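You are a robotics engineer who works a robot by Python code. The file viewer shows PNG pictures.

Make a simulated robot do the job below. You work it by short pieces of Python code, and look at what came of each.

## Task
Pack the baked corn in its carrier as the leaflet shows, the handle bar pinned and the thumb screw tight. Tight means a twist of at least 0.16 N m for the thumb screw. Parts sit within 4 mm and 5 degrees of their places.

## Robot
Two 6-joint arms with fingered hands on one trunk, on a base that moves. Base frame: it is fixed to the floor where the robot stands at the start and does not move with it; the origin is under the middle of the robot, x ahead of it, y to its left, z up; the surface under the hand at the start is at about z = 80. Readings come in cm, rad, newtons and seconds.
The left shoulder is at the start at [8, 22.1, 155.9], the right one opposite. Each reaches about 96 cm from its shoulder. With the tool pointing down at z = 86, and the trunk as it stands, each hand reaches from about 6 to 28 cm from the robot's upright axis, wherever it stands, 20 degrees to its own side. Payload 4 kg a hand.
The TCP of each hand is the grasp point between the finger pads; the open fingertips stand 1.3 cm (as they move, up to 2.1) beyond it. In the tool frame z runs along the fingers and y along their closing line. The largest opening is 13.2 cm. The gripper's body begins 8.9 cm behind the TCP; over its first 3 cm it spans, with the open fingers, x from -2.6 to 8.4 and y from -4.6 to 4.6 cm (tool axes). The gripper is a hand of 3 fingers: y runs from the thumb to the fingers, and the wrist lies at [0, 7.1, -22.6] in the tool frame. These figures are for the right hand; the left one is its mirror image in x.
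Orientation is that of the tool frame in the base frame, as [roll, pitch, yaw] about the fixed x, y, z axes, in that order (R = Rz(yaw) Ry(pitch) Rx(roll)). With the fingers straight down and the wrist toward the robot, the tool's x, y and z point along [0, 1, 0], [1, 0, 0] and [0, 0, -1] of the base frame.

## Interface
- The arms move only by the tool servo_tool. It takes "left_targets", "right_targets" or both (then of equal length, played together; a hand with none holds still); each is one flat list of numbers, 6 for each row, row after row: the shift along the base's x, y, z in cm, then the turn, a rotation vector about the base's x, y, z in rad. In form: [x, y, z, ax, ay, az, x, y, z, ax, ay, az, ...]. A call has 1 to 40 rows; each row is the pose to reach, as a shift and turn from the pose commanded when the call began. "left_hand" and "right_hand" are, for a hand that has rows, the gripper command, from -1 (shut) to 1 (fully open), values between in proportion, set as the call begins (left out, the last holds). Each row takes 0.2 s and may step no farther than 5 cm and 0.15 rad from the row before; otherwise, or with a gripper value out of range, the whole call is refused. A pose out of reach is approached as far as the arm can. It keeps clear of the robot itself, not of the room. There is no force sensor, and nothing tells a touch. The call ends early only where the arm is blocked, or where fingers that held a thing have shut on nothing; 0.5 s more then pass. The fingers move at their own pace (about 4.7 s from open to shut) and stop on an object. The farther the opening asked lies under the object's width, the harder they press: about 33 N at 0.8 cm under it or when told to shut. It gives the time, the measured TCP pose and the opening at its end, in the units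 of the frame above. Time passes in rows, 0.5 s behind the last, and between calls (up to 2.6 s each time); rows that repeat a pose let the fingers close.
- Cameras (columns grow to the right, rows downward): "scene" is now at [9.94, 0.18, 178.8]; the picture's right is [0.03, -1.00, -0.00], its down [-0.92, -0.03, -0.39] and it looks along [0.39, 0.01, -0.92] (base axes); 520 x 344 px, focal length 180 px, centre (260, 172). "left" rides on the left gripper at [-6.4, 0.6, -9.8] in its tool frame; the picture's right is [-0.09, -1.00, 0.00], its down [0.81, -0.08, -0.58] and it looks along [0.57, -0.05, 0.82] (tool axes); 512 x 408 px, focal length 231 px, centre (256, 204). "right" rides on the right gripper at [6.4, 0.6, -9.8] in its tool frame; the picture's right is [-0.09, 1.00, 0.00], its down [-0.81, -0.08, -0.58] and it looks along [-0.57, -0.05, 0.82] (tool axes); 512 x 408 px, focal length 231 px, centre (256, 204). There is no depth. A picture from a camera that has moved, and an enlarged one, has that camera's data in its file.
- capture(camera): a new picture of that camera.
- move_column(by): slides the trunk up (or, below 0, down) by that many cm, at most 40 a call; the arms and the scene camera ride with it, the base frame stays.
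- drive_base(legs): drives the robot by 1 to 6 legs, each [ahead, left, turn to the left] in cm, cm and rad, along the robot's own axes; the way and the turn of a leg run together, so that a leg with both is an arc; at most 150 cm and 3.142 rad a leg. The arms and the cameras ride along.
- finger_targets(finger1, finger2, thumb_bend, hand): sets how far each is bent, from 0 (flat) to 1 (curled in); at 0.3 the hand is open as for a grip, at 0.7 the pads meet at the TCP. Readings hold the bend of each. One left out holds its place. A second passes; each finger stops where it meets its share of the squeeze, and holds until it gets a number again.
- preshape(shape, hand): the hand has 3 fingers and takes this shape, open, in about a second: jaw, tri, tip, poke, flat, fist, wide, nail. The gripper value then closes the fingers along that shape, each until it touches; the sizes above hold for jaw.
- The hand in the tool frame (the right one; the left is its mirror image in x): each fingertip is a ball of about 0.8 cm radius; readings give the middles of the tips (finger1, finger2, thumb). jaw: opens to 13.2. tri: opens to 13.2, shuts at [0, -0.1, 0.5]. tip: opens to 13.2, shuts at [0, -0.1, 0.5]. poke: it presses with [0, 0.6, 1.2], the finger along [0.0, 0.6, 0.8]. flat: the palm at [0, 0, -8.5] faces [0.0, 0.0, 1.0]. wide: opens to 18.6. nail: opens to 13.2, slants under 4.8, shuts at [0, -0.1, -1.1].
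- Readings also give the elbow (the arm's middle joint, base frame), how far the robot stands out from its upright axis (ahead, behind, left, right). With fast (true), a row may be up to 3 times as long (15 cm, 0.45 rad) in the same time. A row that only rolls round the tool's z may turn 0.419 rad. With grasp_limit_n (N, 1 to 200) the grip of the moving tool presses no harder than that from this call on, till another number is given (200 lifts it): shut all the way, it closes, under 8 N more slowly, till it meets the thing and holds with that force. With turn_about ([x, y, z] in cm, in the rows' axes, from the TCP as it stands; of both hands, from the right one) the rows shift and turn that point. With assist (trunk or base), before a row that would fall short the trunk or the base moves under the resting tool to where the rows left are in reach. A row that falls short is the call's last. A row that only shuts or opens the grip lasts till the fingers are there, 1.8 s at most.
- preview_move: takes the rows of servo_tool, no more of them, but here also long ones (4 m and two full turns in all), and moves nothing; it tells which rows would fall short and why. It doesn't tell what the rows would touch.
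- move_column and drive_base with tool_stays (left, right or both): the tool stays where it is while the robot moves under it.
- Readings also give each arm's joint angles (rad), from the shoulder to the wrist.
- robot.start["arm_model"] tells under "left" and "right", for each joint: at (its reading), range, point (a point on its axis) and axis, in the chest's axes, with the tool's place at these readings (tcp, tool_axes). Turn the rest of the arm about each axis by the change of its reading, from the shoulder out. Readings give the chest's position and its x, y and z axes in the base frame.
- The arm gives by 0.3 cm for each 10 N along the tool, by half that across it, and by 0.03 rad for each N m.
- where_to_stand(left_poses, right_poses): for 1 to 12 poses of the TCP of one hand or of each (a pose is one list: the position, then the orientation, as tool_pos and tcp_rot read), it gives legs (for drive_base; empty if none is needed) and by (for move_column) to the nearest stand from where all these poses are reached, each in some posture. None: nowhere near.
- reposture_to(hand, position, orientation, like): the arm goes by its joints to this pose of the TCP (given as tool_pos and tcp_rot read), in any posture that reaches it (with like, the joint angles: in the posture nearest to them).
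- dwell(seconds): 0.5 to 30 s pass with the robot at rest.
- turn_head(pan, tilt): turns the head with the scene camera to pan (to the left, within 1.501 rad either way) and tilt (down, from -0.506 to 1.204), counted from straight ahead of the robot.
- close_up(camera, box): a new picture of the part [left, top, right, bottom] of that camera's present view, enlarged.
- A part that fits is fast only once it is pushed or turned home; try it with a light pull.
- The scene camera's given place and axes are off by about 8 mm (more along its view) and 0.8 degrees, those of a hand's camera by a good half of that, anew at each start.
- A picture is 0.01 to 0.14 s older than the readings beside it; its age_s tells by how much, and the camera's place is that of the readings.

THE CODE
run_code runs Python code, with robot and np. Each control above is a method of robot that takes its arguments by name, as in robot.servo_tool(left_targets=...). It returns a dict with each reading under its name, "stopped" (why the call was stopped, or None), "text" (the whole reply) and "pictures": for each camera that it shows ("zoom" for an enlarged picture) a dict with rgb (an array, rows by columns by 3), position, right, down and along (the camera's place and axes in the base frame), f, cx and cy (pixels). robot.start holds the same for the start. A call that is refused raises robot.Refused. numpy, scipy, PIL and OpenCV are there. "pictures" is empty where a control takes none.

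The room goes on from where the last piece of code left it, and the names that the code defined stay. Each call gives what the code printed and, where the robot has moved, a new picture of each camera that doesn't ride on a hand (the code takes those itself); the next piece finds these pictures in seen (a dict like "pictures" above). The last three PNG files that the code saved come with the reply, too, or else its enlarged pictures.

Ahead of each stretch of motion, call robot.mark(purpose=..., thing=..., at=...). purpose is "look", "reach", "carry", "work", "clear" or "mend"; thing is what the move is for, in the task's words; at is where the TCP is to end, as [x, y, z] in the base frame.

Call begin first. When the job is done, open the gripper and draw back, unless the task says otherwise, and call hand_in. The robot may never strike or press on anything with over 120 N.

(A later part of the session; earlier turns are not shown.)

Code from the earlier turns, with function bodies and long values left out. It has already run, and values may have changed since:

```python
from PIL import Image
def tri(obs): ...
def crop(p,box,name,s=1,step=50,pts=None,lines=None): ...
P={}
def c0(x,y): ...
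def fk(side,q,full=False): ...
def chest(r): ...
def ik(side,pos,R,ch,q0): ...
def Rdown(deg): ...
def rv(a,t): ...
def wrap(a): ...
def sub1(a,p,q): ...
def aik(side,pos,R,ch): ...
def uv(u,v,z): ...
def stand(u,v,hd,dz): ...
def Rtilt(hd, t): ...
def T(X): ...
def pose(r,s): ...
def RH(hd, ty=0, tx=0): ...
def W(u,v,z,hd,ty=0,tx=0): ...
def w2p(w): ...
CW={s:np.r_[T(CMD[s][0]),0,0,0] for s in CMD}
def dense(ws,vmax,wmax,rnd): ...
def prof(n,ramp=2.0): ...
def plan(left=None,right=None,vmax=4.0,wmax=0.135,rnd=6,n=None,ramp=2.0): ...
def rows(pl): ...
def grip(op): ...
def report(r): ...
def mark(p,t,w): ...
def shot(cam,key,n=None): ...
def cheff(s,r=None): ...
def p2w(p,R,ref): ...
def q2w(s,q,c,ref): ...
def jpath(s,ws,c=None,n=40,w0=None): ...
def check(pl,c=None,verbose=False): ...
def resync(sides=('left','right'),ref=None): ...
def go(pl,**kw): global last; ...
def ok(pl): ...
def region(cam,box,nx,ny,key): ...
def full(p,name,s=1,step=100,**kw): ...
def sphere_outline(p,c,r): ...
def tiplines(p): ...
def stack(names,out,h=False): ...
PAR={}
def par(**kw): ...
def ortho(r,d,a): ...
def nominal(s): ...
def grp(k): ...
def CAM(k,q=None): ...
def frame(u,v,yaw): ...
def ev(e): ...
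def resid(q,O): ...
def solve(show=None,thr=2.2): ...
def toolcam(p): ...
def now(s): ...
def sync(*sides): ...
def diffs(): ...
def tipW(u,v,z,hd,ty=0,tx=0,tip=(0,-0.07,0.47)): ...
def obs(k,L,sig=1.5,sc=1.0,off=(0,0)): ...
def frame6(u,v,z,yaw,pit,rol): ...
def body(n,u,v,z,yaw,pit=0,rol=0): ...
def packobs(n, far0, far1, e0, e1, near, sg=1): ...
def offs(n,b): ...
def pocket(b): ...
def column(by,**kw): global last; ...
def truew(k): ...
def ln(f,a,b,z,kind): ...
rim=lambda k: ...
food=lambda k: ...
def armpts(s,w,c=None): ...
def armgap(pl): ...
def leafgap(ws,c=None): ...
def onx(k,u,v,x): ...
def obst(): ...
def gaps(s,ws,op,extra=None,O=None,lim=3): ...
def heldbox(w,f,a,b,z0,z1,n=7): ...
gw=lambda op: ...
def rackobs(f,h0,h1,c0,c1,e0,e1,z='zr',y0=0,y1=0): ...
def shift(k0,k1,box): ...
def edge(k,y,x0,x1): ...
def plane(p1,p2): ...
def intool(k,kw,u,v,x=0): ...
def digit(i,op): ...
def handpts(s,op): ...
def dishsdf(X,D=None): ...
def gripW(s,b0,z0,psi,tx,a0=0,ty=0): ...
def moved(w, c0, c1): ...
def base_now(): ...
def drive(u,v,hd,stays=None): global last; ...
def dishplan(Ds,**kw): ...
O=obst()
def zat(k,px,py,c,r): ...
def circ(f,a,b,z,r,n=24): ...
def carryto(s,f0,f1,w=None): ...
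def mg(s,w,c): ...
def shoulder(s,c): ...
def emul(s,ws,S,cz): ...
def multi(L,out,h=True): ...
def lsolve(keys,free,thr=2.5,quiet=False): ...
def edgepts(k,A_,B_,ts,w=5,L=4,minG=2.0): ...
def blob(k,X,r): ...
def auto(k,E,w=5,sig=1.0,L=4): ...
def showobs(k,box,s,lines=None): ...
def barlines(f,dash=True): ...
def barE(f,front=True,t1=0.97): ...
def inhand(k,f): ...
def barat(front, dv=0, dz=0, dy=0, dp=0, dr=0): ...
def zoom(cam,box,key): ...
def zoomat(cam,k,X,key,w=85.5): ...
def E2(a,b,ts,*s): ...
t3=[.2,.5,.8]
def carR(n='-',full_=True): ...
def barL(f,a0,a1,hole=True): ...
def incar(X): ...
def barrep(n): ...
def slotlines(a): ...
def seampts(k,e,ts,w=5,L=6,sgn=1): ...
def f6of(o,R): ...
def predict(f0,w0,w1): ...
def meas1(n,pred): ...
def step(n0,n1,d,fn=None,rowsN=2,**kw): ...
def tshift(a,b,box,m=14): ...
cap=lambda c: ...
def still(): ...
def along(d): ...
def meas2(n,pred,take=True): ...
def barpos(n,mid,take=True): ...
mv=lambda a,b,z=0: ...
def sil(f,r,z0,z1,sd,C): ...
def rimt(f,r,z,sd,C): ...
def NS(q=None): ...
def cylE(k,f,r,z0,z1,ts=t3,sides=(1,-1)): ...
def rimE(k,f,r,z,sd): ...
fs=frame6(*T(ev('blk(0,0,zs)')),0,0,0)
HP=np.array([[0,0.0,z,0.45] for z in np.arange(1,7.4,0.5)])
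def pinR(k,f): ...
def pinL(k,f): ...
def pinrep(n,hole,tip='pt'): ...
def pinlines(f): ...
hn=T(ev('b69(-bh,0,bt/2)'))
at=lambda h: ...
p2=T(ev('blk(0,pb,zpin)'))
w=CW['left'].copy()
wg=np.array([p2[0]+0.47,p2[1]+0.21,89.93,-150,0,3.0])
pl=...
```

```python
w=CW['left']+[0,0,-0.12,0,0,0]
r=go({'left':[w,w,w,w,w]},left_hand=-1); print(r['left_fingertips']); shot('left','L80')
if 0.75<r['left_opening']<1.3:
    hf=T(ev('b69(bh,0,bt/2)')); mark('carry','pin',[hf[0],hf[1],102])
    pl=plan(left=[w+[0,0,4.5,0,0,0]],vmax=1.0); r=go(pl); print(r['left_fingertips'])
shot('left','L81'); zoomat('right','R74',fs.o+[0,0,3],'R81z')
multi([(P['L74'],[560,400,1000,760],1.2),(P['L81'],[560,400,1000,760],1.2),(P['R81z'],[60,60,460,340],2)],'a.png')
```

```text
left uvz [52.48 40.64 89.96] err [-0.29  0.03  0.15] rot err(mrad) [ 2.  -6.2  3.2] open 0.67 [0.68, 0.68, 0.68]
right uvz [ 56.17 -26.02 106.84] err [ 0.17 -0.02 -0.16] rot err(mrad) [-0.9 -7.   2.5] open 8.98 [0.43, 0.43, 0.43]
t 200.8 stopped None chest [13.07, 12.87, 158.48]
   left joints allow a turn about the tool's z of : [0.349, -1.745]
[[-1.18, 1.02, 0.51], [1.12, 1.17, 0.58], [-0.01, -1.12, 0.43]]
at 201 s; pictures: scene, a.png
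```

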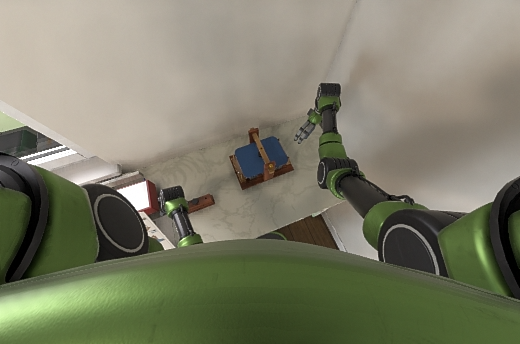

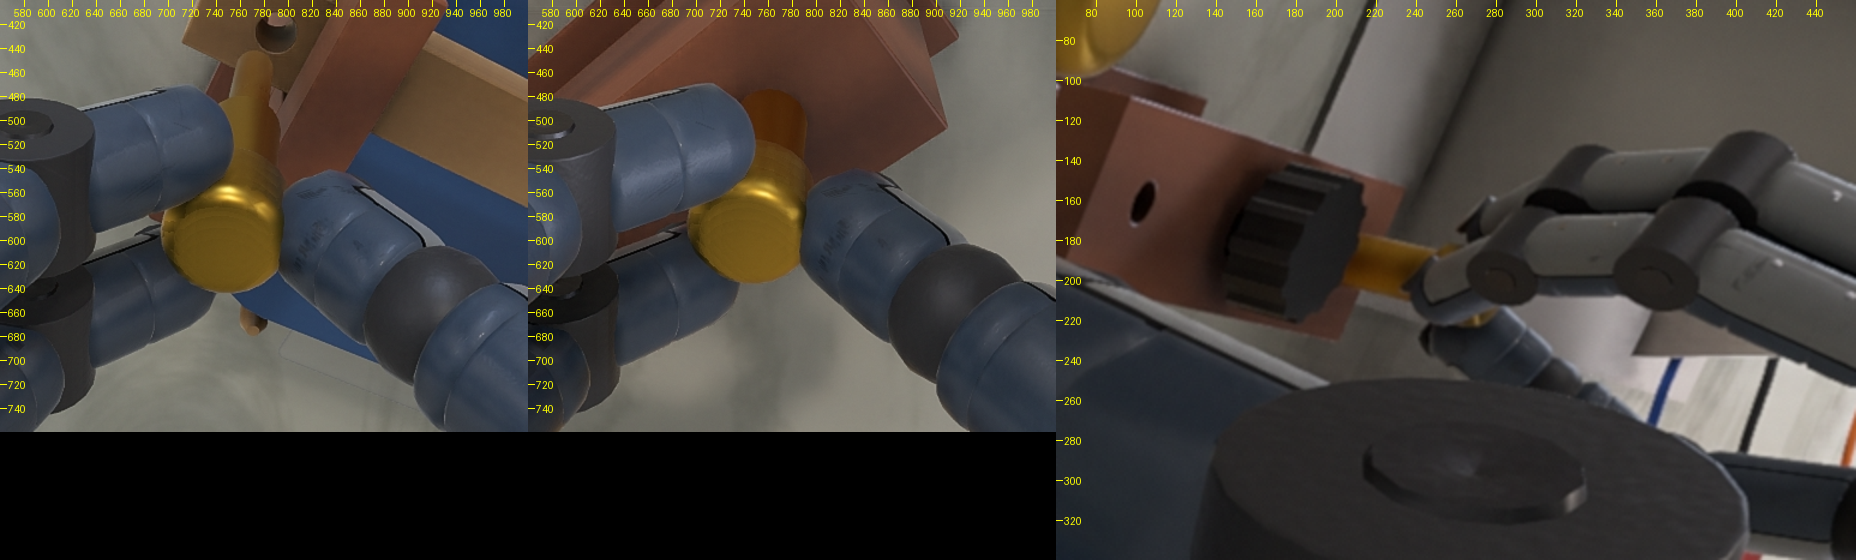

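```python
zoom('left',[215,155,300.5,223],'L81z'); zoomat('right','R74',uv(52.3,40.4,89.7),'R81y',60)
multi([(P['L81z'],[0,0,512,408],1.7),(P['R81y'],[150,120,370,290],4)],'a.png')
```

```text
at 201 s; pictures: a.png
```

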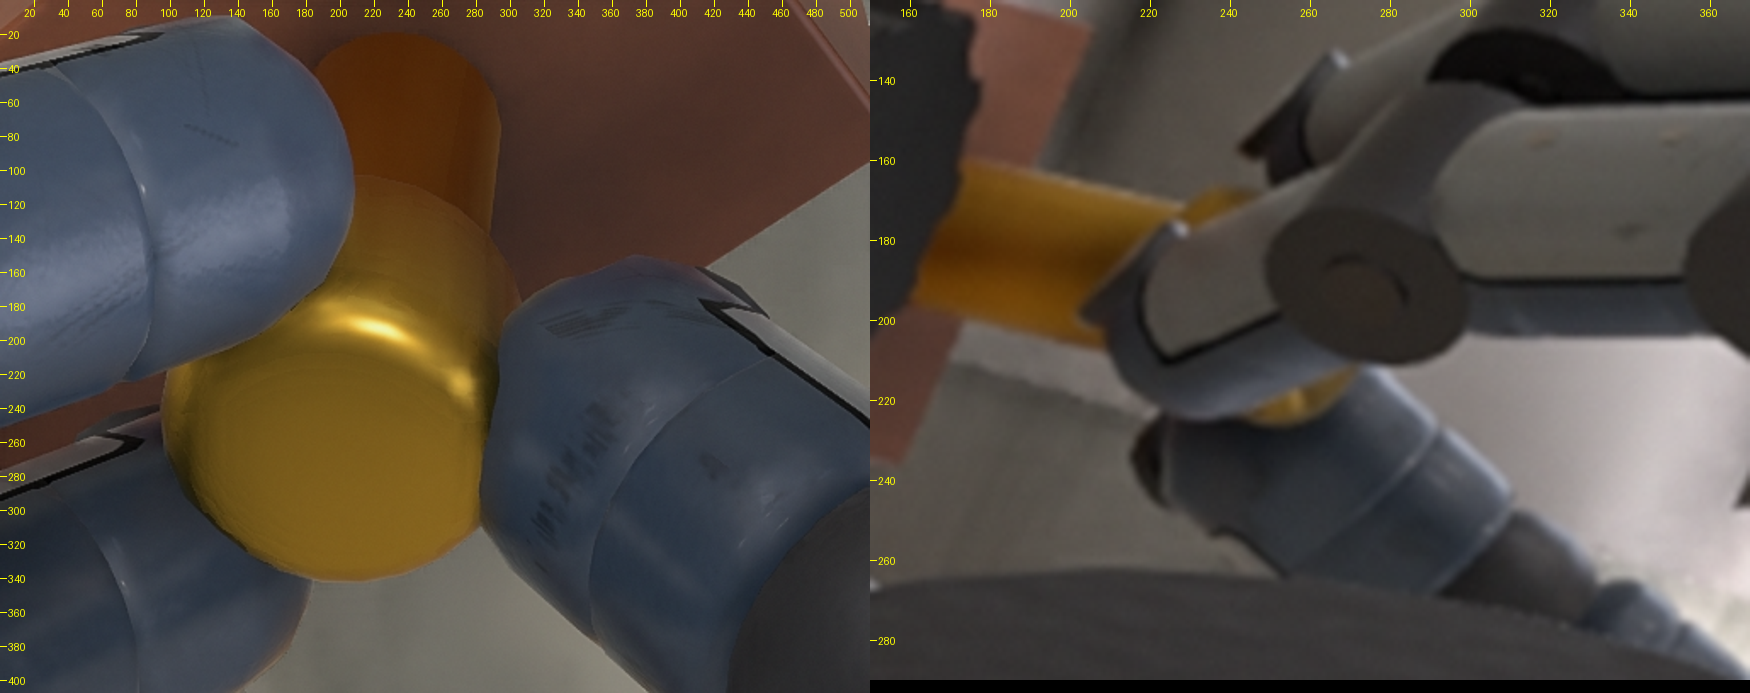

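```python
hf=T(ev('b69(bh,0,bt/2)')); mark('carry','pin',[hf[0],hf[1],102]); w=CW['left'].copy()
pl=plan(left=[w+[0,0,2.8,0,0,0]],vmax=0.8); r=go(pl); print(r['left_fingertips'])
zoom('left',[215,155,300.5,223],'L82z'); s=tshift(P['L81z'],P['L82z'],[130,170,290,350]); print(s)
zoomat('right','R74',fs.o+[0,0,3],'R82z')
multi([(P['L82z'],[0,0,512,408],1.5),(P['R82z'],[60,60,460,340],2)],'a.png')
wh=np.array([hf[0]+0.6+0.35,hf[1]+0.05,107.2,-196,0,4.0])
O.pop('pinL',0); w=CW['left'].copy()
pl=plan(left=[w+[0,0,3,0,0,0],np.array([57,32,101.5,-159,0,3]),np.array([74,5,108.6,-187,0,4]),wh+[0,5,1.0,3,0,0],wh],vmax=3.0,wmax=0.1,rnd=3,ramp=3)
gaps('left',pl['left'][1:],1,extra=HP,O=O); print(armgap(pl)); print(ok(pl))
```

```text
left uvz [52.42 40.75 92.72] err [-0.35  0.13  0.11] rot err(mrad) [ 5.5 -5.5  3.2] open 0.69 [0.68, 0.68, 0.68]
right uvz [ 56.17 -26.03 106.85] err [ 0.17 -0.03 -0.15] rot err(mrad) [-0.9 -7.   2.5] open 8.98 [0.43, 0.43, 0.43]
t 202.4 stopped None chest [13.06, 12.87, 158.48]
   left joints allow a turn about the tool's z of : [0.349, -1.571]
[[-1.18, 1.02, 0.51], [1.2, 1.21, 0.61], [-0.01, -1.12, 0.43]]
(array([2, 0]), 0.98)
left gaps {'blk': (-0.47, 1, [0.0, 0.0, 7.0]), 'screw': (2.14, 3, [0.0, 0.0, 7.0]), 'up_far': (0.83, 20, [0.0, 0.0, 7.0]), 'bar': (1.42, 22, [0.0, 0.0, 7.0])}
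[29.2 29.1 29.3 29.6 29.8 29.9 30.  30.  30.  30.  30.  30.  29.8 28.9 28.1 27.4 26.5 25.1 23.3 21.4 19.4 18.3 17.9]
left 23 rows; min margin 0.51 min reach 5.4 max dq 0.12 end q [-0.29  0.66  0.    0.99 -0.42 -1.18 -2.37]
True
at 202 s; pictures: scene, a.png
```

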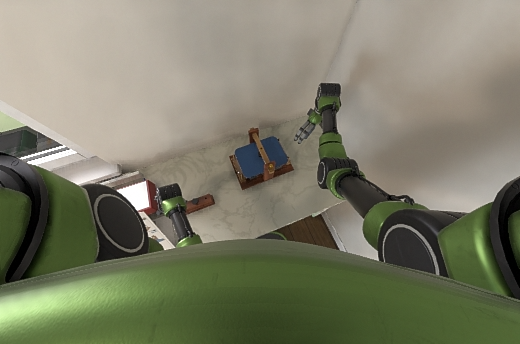

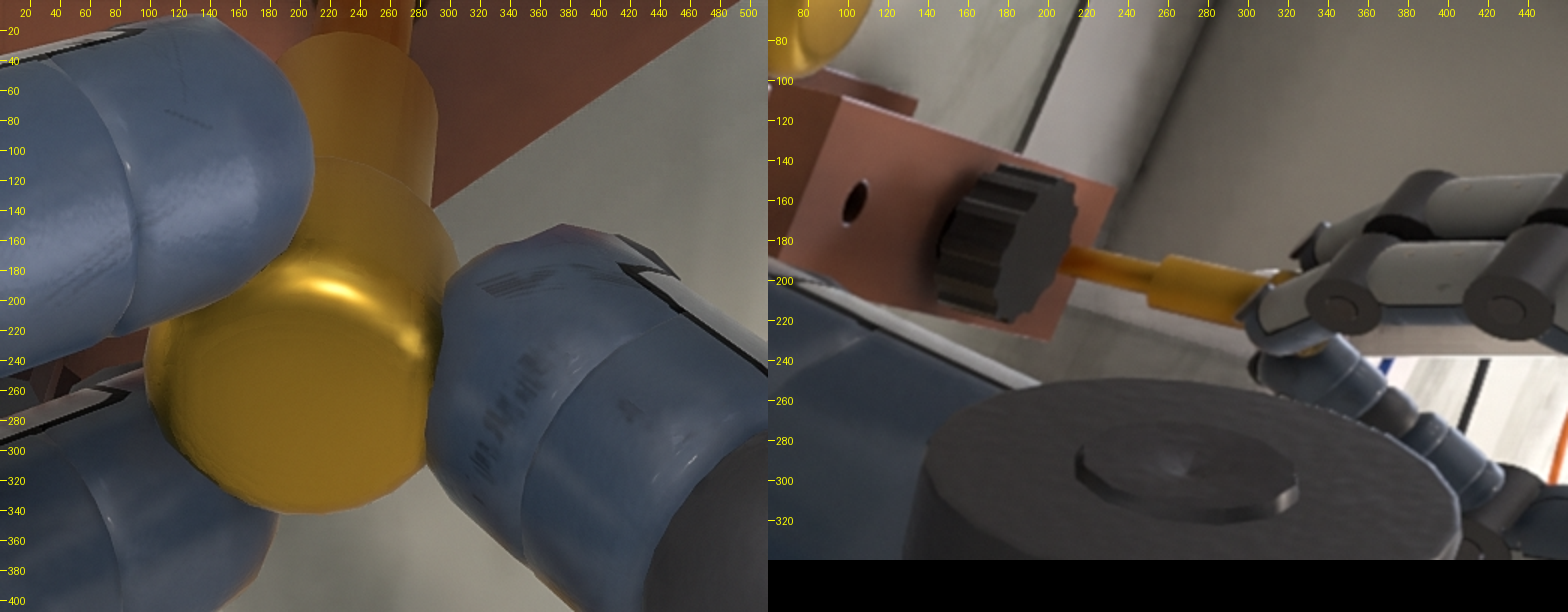

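```python
pl=plan(left=[w+[0,0,3.5,0,0,0],np.array([57,32,102,-159,0,3]),np.array([74.5,6,109,-186,0,4]),wh+[0.2,4,1.6,3,0,0],wh],vmax=3.0,wmax=0.1,rnd=3,ramp=3)
gaps('left',pl['left'][1:]+[-.55,0,0,0,0,0],1,extra=HP+[0,0,.2,0],O=O); print(np.round(pl['left'][:3]-w,2))
if ok(pl):
    r=go(pl); print(r['left_fingertips'])
    shot('left','L83'); shot('right','R83'); obs('L83',[]); obs('R83',[])
    zoomat('right','R83',uv(76,-7.3,102),'R83z'); zoom('left',[205,120,305,199.7],'L83z')
    Image.fromarray(P['L83']['rgb']).save('a.png'); multi([(P['R83z'],[0,60,512,400],1.9),(P['L83z'],[80,0,440,408],1.9)],'b.png')
```

```text
left gaps {'blk': (-0.69, 1, [0.0, 0.0, 7.2]), 'screw': (2.36, 3, [0.0, 0.0, 7.2]), 'up_far': (0.27, 23, [0.0, 0.0, 7.2]), 'bar': (1.22, 23, [0.0, 0.0, 7.2])}
[[ 0.    0.    0.48  0.    0.    0.  ]
 [ 0.   -0.01  1.91 -0.01  0.    0.  ]
 [ 0.48 -0.99  3.97 -1.03  0.    0.  ]]
left 24 rows; min margin 0.50 min reach 5.4 max dq 0.11 end q [-0.29  0.66  0.    0.99 -0.42 -1.18 -2.37]
left uvz [ 76.52  -7.03 107.28] err [-0.16  0.2   0.08] rot err(mrad) [-3.  -2.2  5.1] open 0.65 [0.68, 0.68, 0.68]
right uvz [ 56.15 -26.08 106.82] err [ 0.15 -0.08 -0.18] rot err(mrad) [ 1.  -6.1  2.5] open 8.98 [0.43, 0.43, 0.43]
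t 207.8 stopped None chest [13.15, 12.58, 158.64]
   left joints allow a turn about the tool's z of : [0.524, -0.873]
[[-1.18, 1.02, 0.51], [1.21, 1.03, 0.55], [-0.01, -1.12, 0.43]]
at 208 s; pictures: scene, a.png, b.png
```

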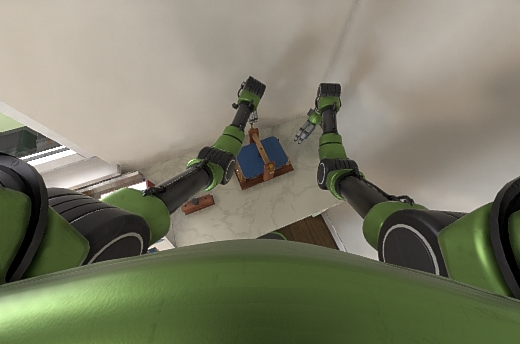

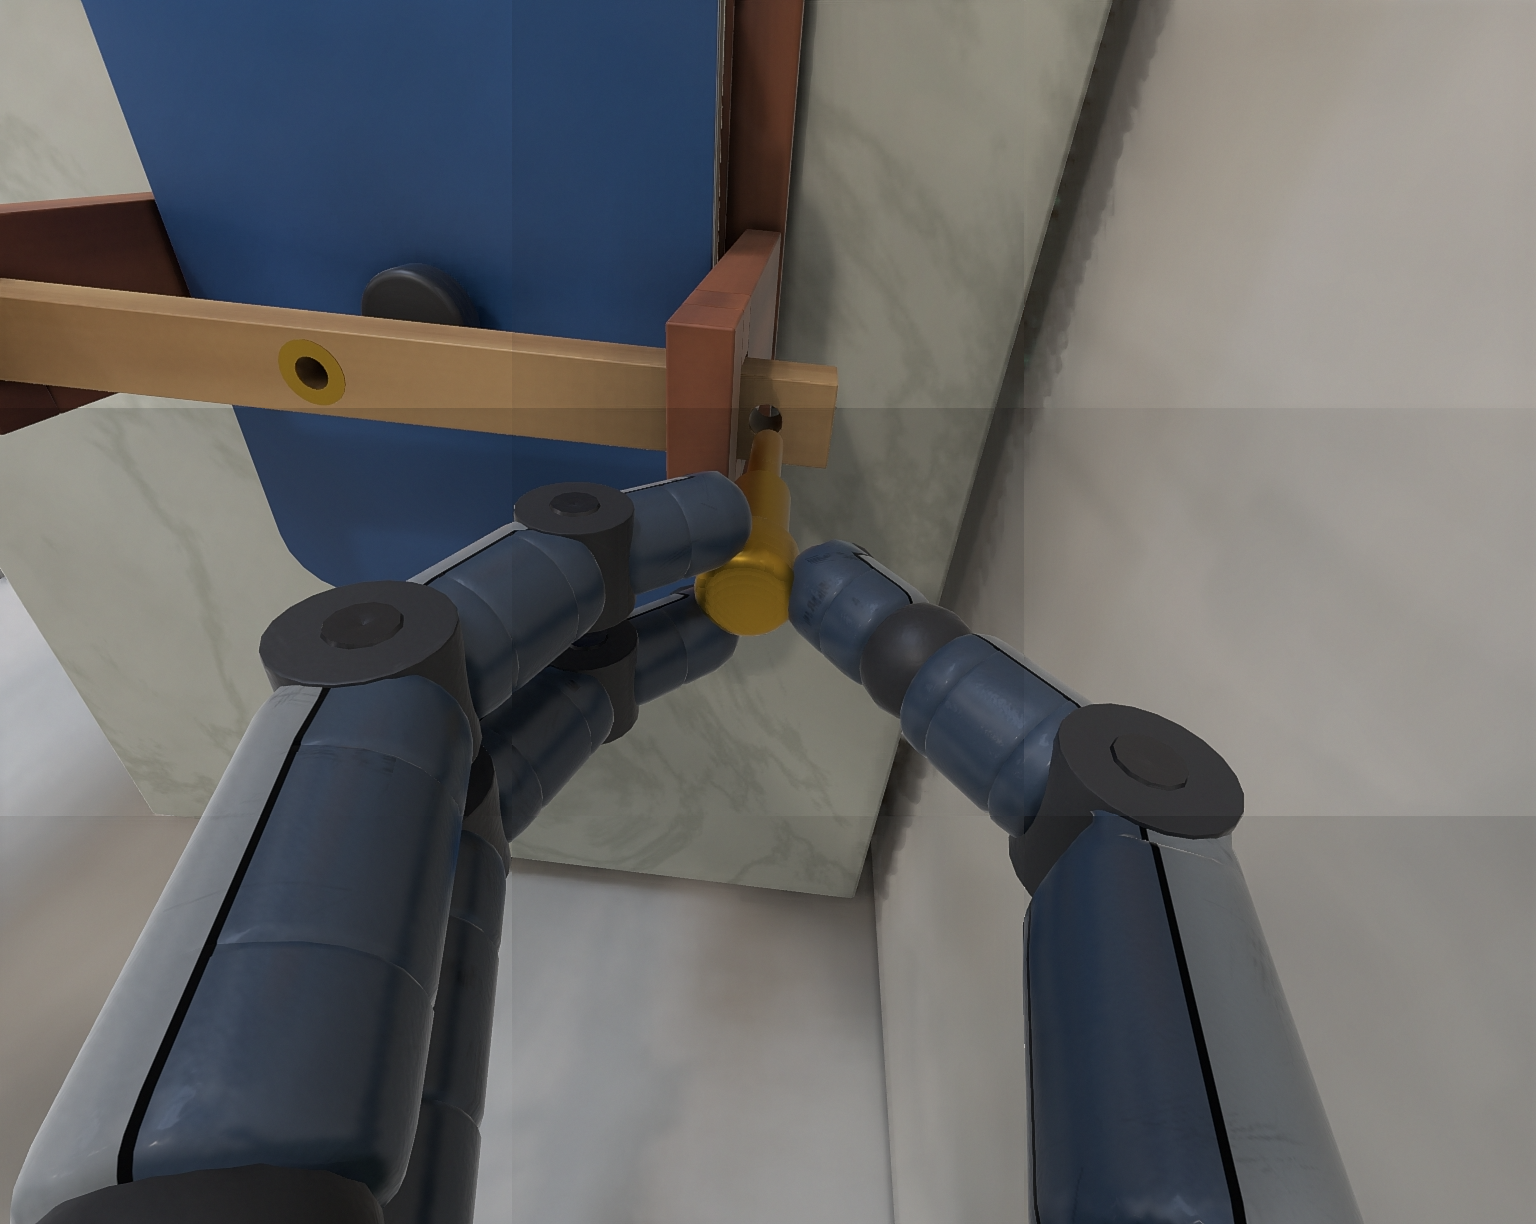

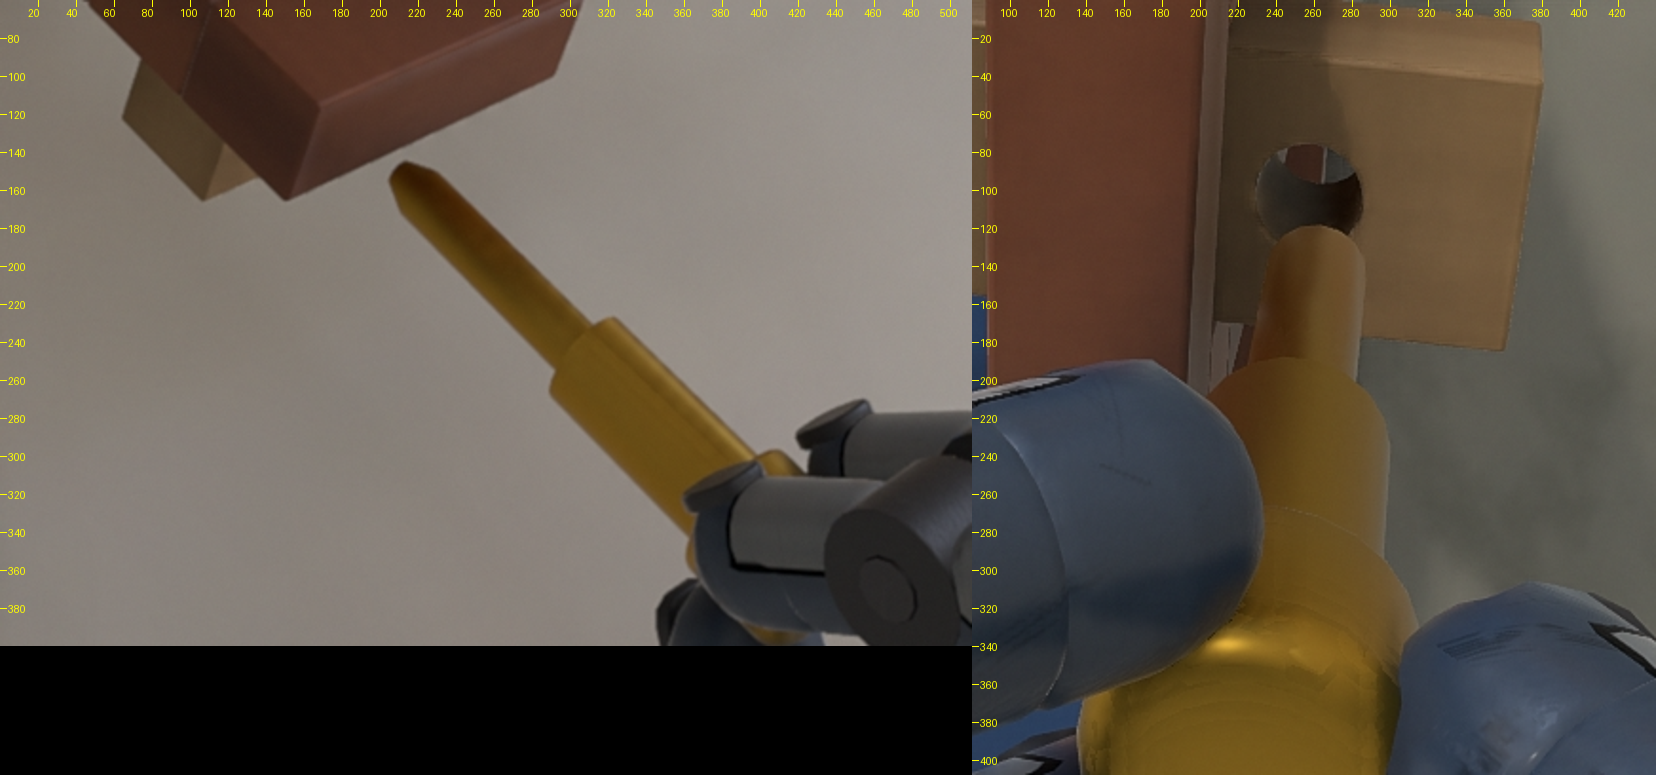

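```python
fb=NS()['b69']; body('b83',PAR['b69_u'],PAR['b69_v'],(PAR['b69_z'],0.01),(PAR['b69_y'],0.3),(0,0.02),(0,0.1))
obs('R83z',[('b83(bl,-bw,-bt/2)',121,118),('b83(bl,-bw,bt/2)',203,202),('car(A,-wb,zu)',285,203),('car(A,wb,zu)',555,76),('car(Ai,-wb,zu)',321,104)],1.0,1.9,(0,60))
obs('L83z',[('b83(bh,0,bt/2)',1309,197),('b83(bl,-bw,bt/2)',1506,352),('b83(bl,bw,bt/2)',1544,85)],1.0,1.9,(80-972/1.9,0))
obs('L83',[('car(Ai,wb,zu)',666,323),('car(A,wb,zu)',735,330),('b83(0,0,bt/2)',312,372.5),('car(A,wb,zb)',781,233),('car(Ai,wb,zb)',748,229),('car(-Ai,-wb,s1)',3,434)],1.5)
auto('R83',[('b83(0,0,bt/2)',0.46),E2('car(-A,-wb,96)','car(-A,-wb,85)',t3),E2('car(-A,-B,zt)','car(A,-B,zt)',[.1,.3,.5])])
body('q83',76.2,-7.1,107.2,(0,0.01),0,0)
obs('R83z',[('q83(0,0,-pt)',398,171,1.5),('q83(0,0,-pl_)',583,355,2)],1,1.9,(0,60)); obs('L83',[('q83(0,0,0)',747,602,4)]); obs('L83z',[('q83(0,0,-pc)',1315,273,2)],1.0,1.9,(80-972/1.9,0))
K=['R83z','R83','L83z','L83']; lsolve(K,'^(q83|b83)')
auto('R83z',pinR('R83z','q83'),4); auto('L83z',pinL('L83z','q83'),4,L=2); lsolve(K,'^(q83|b83)')
pinrep('q83','b83(bh,0,bt/2)'); barrep('b83'); print(truew('L83'),CW['left'])
Ls=pinlines(NS()['q83'])+barlines(NS()['b83'])
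multi([showobs('R83z',[0,60,512,400],1.9,Ls),showobs('L83z',[80,0,440,408],1.9,Ls)],'a.png')
```

```text
rms 0.66
b83_u=63.06(0.02); b83_v=-7.28(0.04); b83_z=97.44(0.01); b83_y=-0.02(0.15); b83_p=0.00(0.02); b83_r=0.01(0.10); q83_u=76.05(0.07); q83_v=-7.21(0.08); q83_z=107.36(0.03); q83_y=-0.00(0.01); q83_p=0.98(0.60); q83_r=1.82(0.71)
rms 0.61
b83_u=63.08(0.02); b83_v=-7.28(0.04); b83_z=97.44(0.01); b83_y=-0.03(0.15); b83_p=0.00(0.02); b83_r=0.02(0.10); q83_u=76.01(0.04); q83_v=-7.24(0.04); q83_z=107.39(0.02); q83_y=-0.00(0.01); q83_p=0.55(0.35); q83_r=2.13(0.30)
tip-hole [0.21 0.32 1.84] top-hole [0.28 0.05 9.06] tilt deg u,v [ 0.55 -2.13]
front [14.44 -0.06 -0.04] mid [-0.04  0.06 -0.04] rear [-14.53   0.17  -0.04] roll 0.02
[  76.34   -7.16  107.39 -195.65   -0.07    3.86] [  76.68   -7.23  107.2  -196.      0.      4.  ]
at 208 s; pictures: a.png
```

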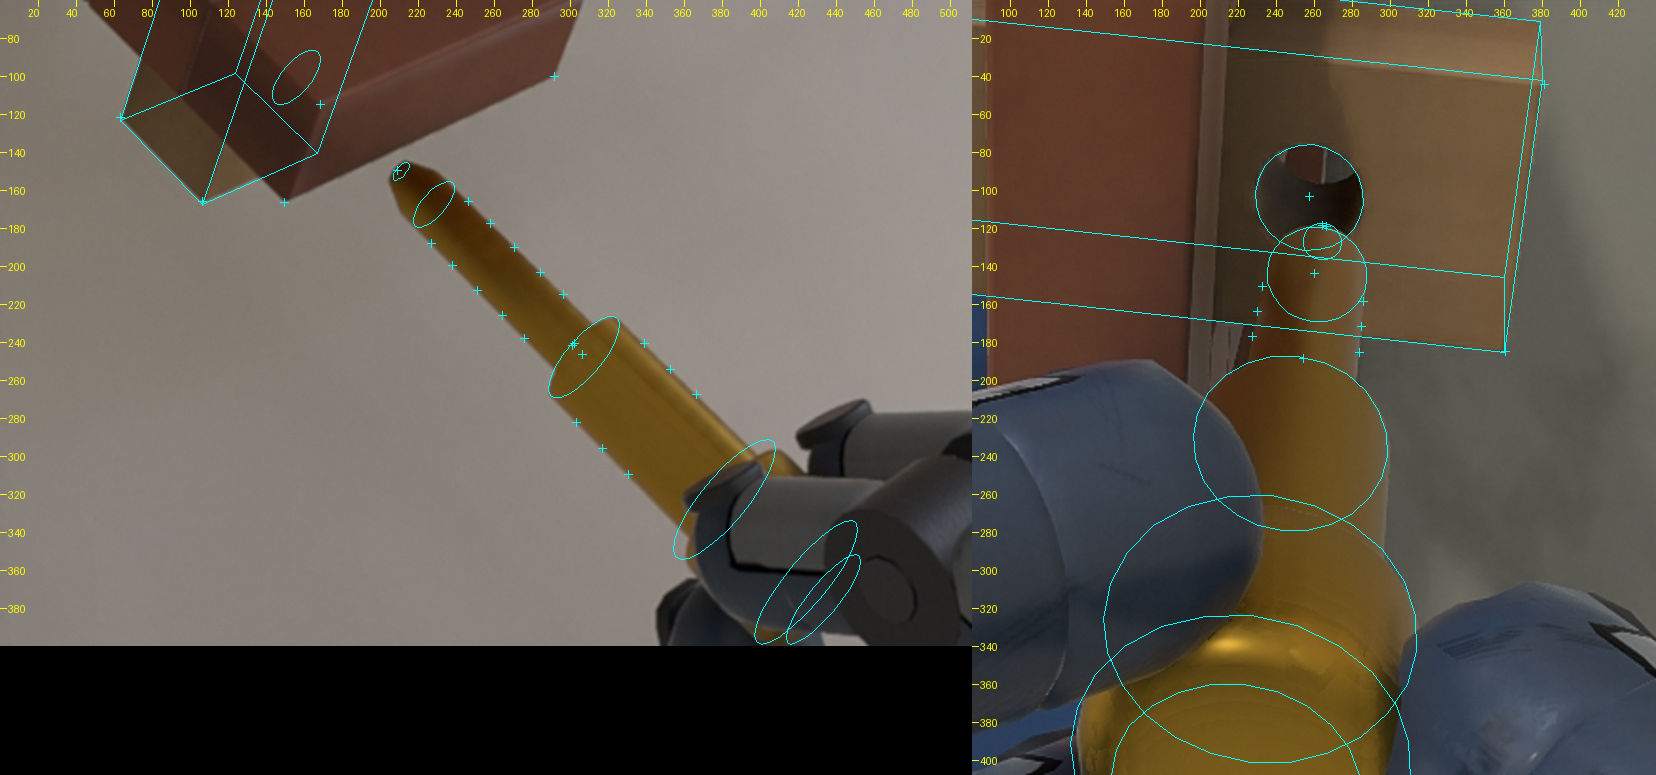

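```python
hf=T(ev('b83(bh,0,bt/2)')); f0=NS()['q83']; w83=CW['left'].copy()
at=lambda h:carryto('left',f0,frame6(hf[0]+0.02,hf[1],hf[2]+PAR['pt']+h,0,0,0),w83)
pl=plan(left=[at(1.0),at(0.2),at(-1.0)],vmax=0.6,wmax=0.018,rnd=1); print(np.round(pl['left']-w83,2))
if ok(pl):
    r=go(pl); print(r['left_fingertips'])
    zoomat('right','R83',uv(76,-7.3,101),'R84z'); zoom('left',[205,120,305,199.7],'L84z')
    multi([(P['R84z'],[0,60,512,400],1.9),(P['L84z'],[80,0,440,408],1.9)],'a.png')
```

```text
[[-0.03 -0.01 -0.09 -0.   -0.22 -0.06]
 [-0.11 -0.03 -0.34 -0.   -0.87 -0.24]
 [-0.21 -0.05 -0.74 -0.01 -1.73 -0.48]
 [-0.26 -0.06 -1.26 -0.01 -2.12 -0.59]
 [-0.26 -0.06 -1.79 -0.01 -2.12 -0.59]
 [-0.26 -0.06 -2.31 -0.01 -2.12 -0.59]
 [-0.26 -0.06 -2.7  -0.01 -2.12 -0.59]
 [-0.26 -0.06 -2.83 -0.01 -2.12 -0.59]]
left 8 rows; min margin 0.63 min reach 5.1 max dq 0.02 end q [-0.29  0.63  0.    0.97 -0.42 -1.09 -2.33]
left uvz [ 76.12  -7.28 104.42] err [-0.3   0.01  0.05] rot err(mrad) [ 0.9 -2.9  3.3] open 0.67 [0.68, 0.68, 0.68]
right uvz [ 56.16 -26.1  106.89] err [ 0.16 -0.1  -0.11] rot err(mrad) [ 1.  -6.1  2.5] open 8.98 [0.43, 0.43, 0.43]
t 209.7 stopped None chest [13.15, 12.56, 158.64]
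   left joints allow a turn about the tool's z of : [0.524, -0.873]
[[-1.18, 1.02, 0.51], [1.21, 1.03, 0.55], [-0.01, -1.12, 0.43]]
at 210 s; pictures: scene, a.png
```

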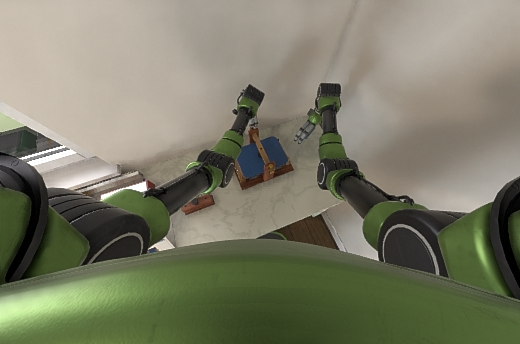

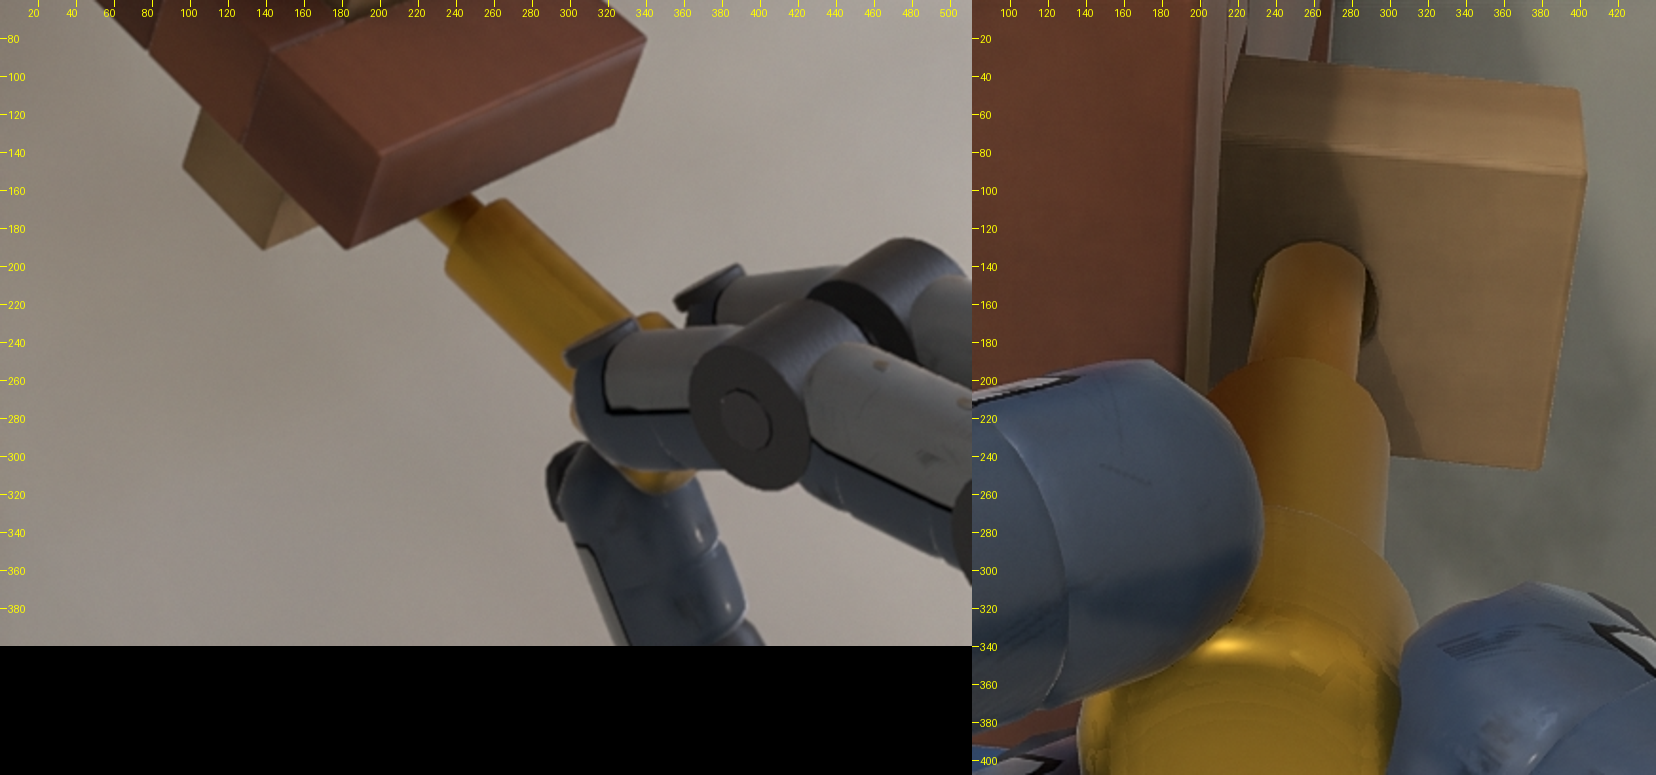

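```python
pl=plan(left=[at(-3.47)+[0.02,-0.04,0,0,0,0]],vmax=0.7)
if ok(pl):
    r=go(pl); print(r['left_fingertips'])
    zoomat('right','R83',uv(76,-7.3,99),'R85z'); zoom('left',[205,130,305,209.7],'L85z')
    e=pose(r,'left')[0][2]-CW['left'][2]
    if not r['bad'] and e<0.4:
        w=CW['left']+[0,0,0.1,0,0,0]; mark('clear','pin',w+[0,0,3,0,0,0]); r=go({'left':[w,w]},left_hand=grip(3.4))
    zoomat('right','R83',uv(76,-7.3,99),'R86z'); zoom('left',[205,130,305,209.7],'L86z')
    multi([(P['R85z'],[80,100,460,400],1.5),(P['R86z'],[80,100,460,400],1.5),(P['L86z'],[80,0,440,408],1.5)],'a.png')
```

```text
left 6 rows; min margin 0.67 min reach 3.9 max dq 0.02 end q [-0.29  0.64  0.    0.87 -0.44 -1.02 -2.3 ]
left uvz [ 76.04  -7.13 102.01] err [-0.4   0.19  0.11] rot err(mrad) [ 0.9 -2.9  3.3] open 0.66 [0.68, 0.68, 0.68]
right uvz [ 56.15 -26.11 106.9 ] err [ 0.15 -0.11 -0.1 ] rot err(mrad) [-0.9 -7.   2.5] open 8.98 [0.43, 0.43, 0.43]
t 211.3 stopped None chest [13.14, 12.56, 158.64]
   left joints allow a turn about the tool's z of : [0.524, -0.698]
[[-1.18, 1.02, 0.51], [1.21, 1.03, 0.55], [-0.01, -1.12, 0.43]]
left uvz [ 76.    -7.33 102.12] err [-0.44 -0.    0.12] rot err(mrad) [ 0.9 -2.9  3.3] open 3.44 [0.6, 0.6, 0.6]
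right uvz [ 56.15 -26.11 106.9 ] err [ 0.15 -0.11 -0.1 ] rot err(mrad) [-0.9 -7.   2.5] open 8.98 [0.43, 0.43, 0.43]
t 212.7 stopped None chest [13.13, 12.57, 158.64]
   left joints allow a turn about the tool's z of : [0.524, -0.698]
at 213 s; pictures: scene, a.png
```

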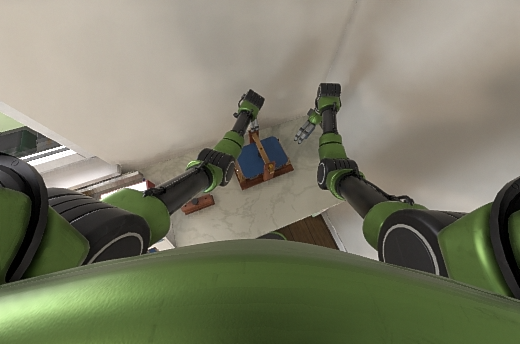

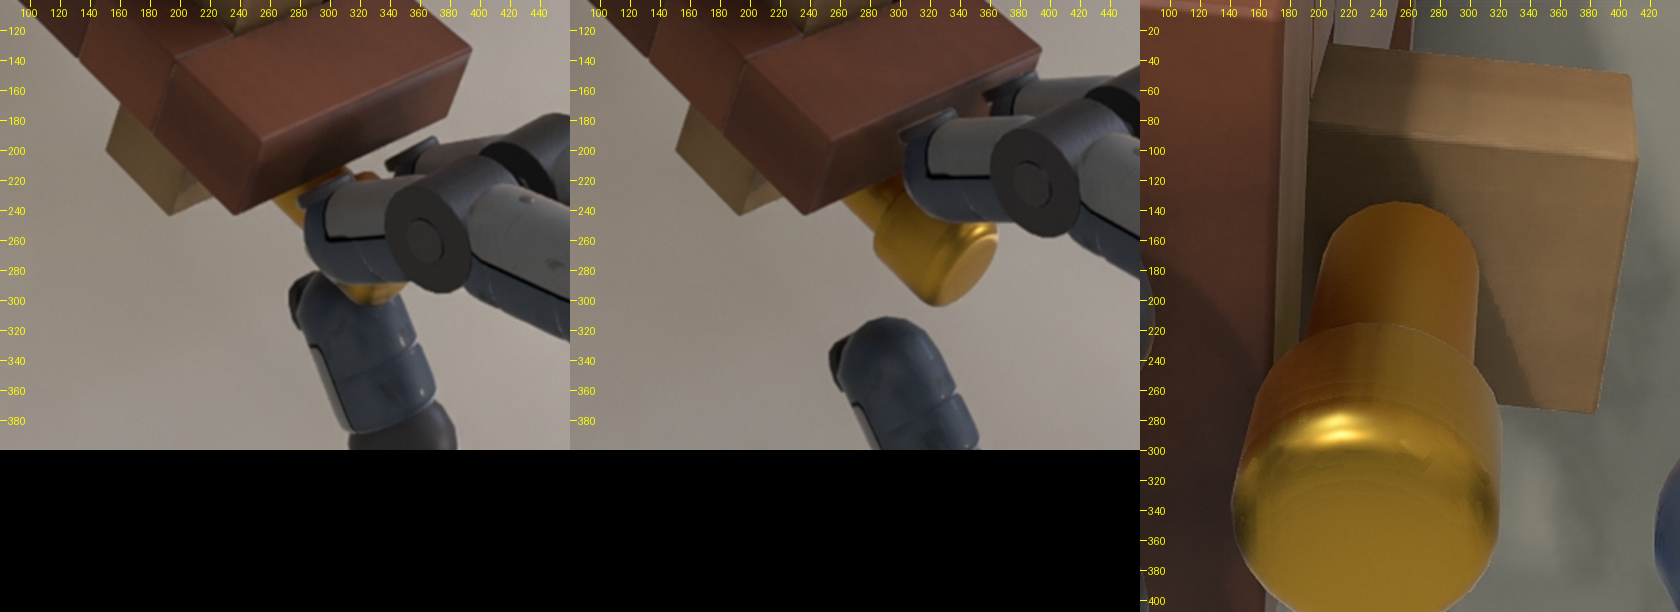

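```python
ps=T(ev('blk(0,0,zs)')); w=CW['left'].copy()
O['pinF']=((hf[0],hf[1],0),[-.8,.8],[-.8,.8],[95,102.2]); O['screw']=((ps[0],ps[1],45),[-1.5,1.5],[-1.5,1.5],[86,88])
wg=np.array([ps[0]+0.40,ps[1]+0.14,87.74,-150,0,2.5])
pl=plan(left=[w+[0,0,3.4,0,0,0],np.array([73,0,105.8,-189,0,3]),np.array([58,25,98,-162,0,3]),wg+[0.6,-1.2,5,0,0,0],wg+[0,0,2.8,0,0,0],wg],vmax=3.6,wmax=0.1,rnd=3,ramp=3)
gaps('left',pl['left'][:4]+[-.35,0,.1,0,0,0],3.4,O=O); gaps('left',pl['left']+[-.3,0,.1,0,0,0],4.8,O=O)
if ok(pl):
    mark('reach','thumb screw',wg); r=go(pl,left_hand=grip(4.8))
    shot('left','L87'); zoomat('right','R74',fs.o,'R87z'); zoomat('right','R83',uv(76,-7.3,99),'R87y')
    obs('L87',[]); c=CAM('L87'); p,R=w2p(truew('L87'))
    ft=lambda a,b,z:p+R@np.array([0,0.135,0.44])+[a,b,z+0.6]
    multi([(c,[500,350,1050,780],1.5,{'lines':[circ(ft,0,0,z,1.7) for z in (0,-1.2)]}),(P['R87z'],[150,100,380,300],3),(P['R87y'],[140,100,400,340],1.5)],'a.png'); print(r['left_fingertips'])
```

```text
left gaps {'up_far': (0.52, 1, [-1.2, 2.5, 0.5]), 'bar': (2.68, 1, [-1.2, 2.5, 0.5]), 'pinF': (0.36, 1, [-1.2, 2.5, 0.5])}
left gaps {'up_far': (0.58, 1, [-1.2, 3.2, 0.5]), 'bar': (2.73, 1, [-1.2, 3.2, 0.5]), 'pinF': (1.02, 1, [-1.2, 3.2, 0.5]), 'screw': (0.73, 19, [1.2, 3.2, 0.5]), 'blk': (0.17, 19, [0.0, -3.3, 0.4])}
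left 19 rows; min margin 0.64 min reach 4.1 max dq 0.16 end q [ 0.35 -0.36  0.    1.7  -0.6  -0.96 -2.02]
left uvz [52.29 35.19 87.94] err [-0.38  0.14  0.2 ] rot err(mrad) [ 8.5 -1.4 -0.8] open 4.8 [0.56, 0.56, 0.56]
right uvz [ 56.23 -26.02 107.08] err [ 0.23 -0.02  0.08] rot err(mrad) [-0.9 -7.   2.5] open 8.98 [0.43, 0.43, 0.43]
t 217.5 stopped None chest [13.06, 12.78, 158.57]
   left joints allow a turn about the tool's z of : [0.524, -1.745]
[[-1.2, 3.27, 0.46], [1.23, 3.2, 0.54], [-0.11, -3.35, 0.42]]
at 218 s; pictures: scene, a.png
```

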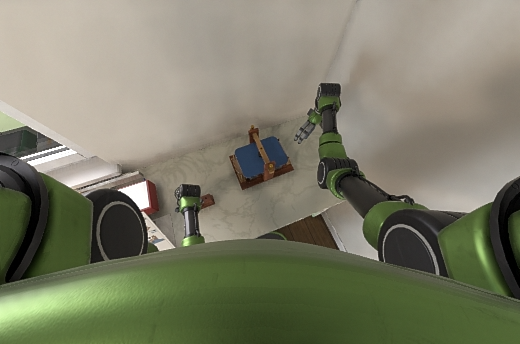

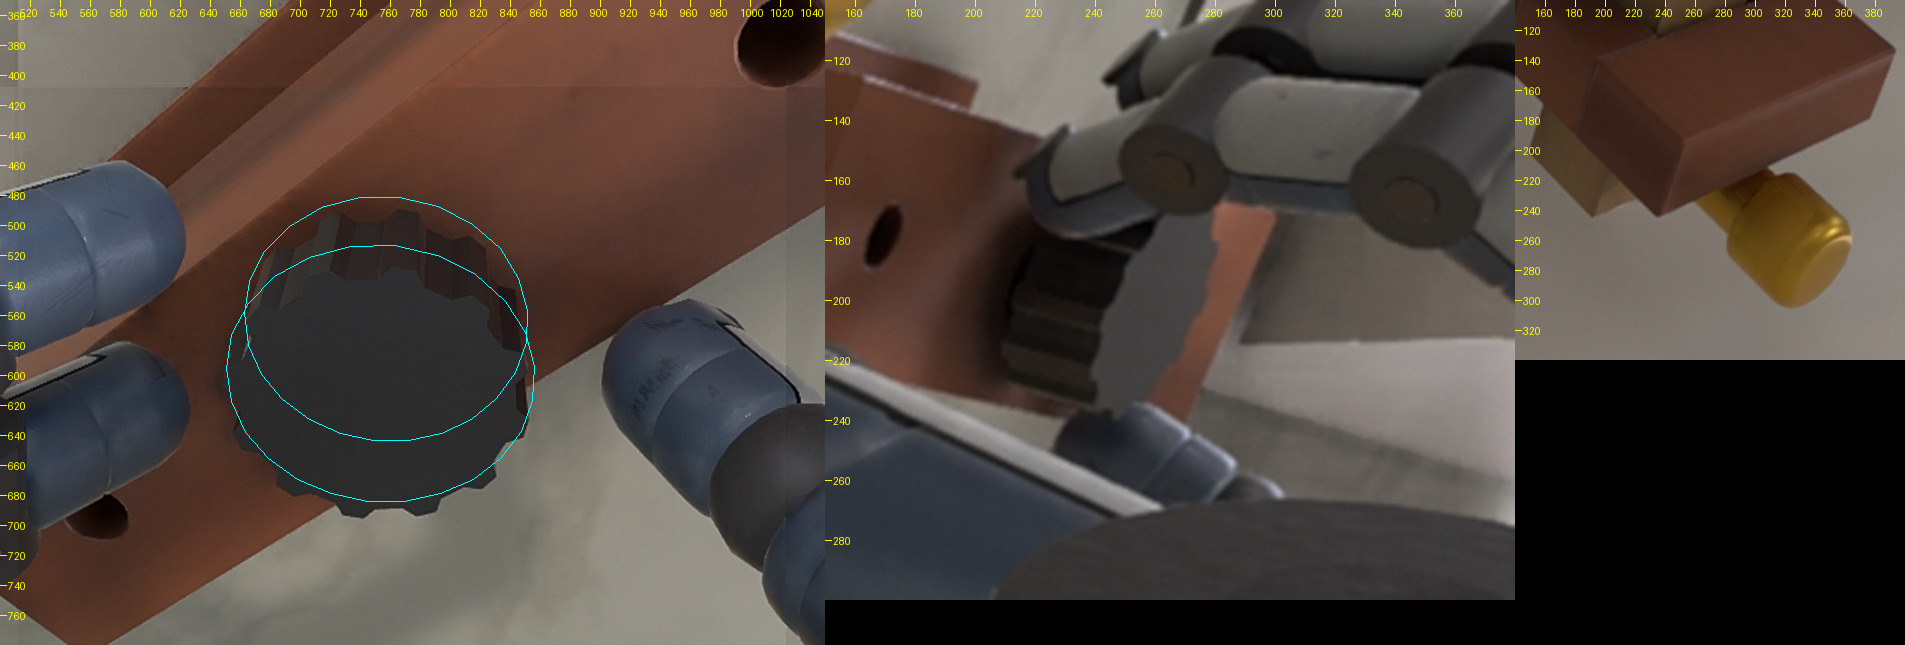

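```python
w=CW['left']+[0.15,-0.18,-0.05,0,0,0]
r=go({'left':[w]*5},left_hand=-1,grasp_limit_n=20); print(r['left_fingertips']); shot('left','L88')
if 2.3<r['left_opening']<3.4:
    hm=T(ev('b83(0,0,bt/2)')); mark('carry','thumb screw',[hm[0],hm[1],106])
    pl=plan(left=[w+[0,0,3.0,0,0,0]],vmax=0.8); r=go(pl); print(r['left_fingertips'])
shot('left','L89'); zoomat('right','R74',fs.o,'R89z')
multi([(P['L88'],[560,400,1000,760],1.2),(P['L89'],[560,400,1000,760],1.2),(P['R89z'],[60,60,460,340],2)],'a.png')
```

```text
left uvz [52.43 34.9  87.95] err [-0.39  0.03  0.26] rot err(mrad) [ 8.5 -1.4 -0.8] open 2.59 [0.62, 0.63, 0.63]
right uvz [ 56.23 -26.02 107.08] err [ 0.23 -0.02  0.08] rot err(mrad) [-0.9 -7.   2.5] open 8.98 [0.43, 0.43, 0.43]
t 219.2 stopped None chest [13.06, 12.78, 158.57]
   left joints allow a turn about the tool's z of : [0.524, -1.745]
[[-1.16, 2.04, 0.46], [1.21, 2.05, 0.48], [0.0, -1.9, 0.29]]
left uvz [52.45 34.97 90.81] err [-0.37  0.09  0.12] rot err(mrad) [ 8.5 -1.4 -0.8] open 2.59 [0.62, 0.63, 0.63]
right uvz [ 56.22 -26.03 107.08] err [ 0.22 -0.03  0.08] rot err(mrad) [-0.9 -7.   2.5] open 8.98 [0.43, 0.43, 0.43]
t 220.8 stopped None chest [13.05, 12.78, 158.57]
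   left joints allow a turn about the tool's z of : [0.524, -1.571]
[[-1.16, 2.04, 0.46], [1.21, 2.05, 0.48], [0.0, -1.9, 0.29]]
at 221 s; pictures: scene, a.png
```

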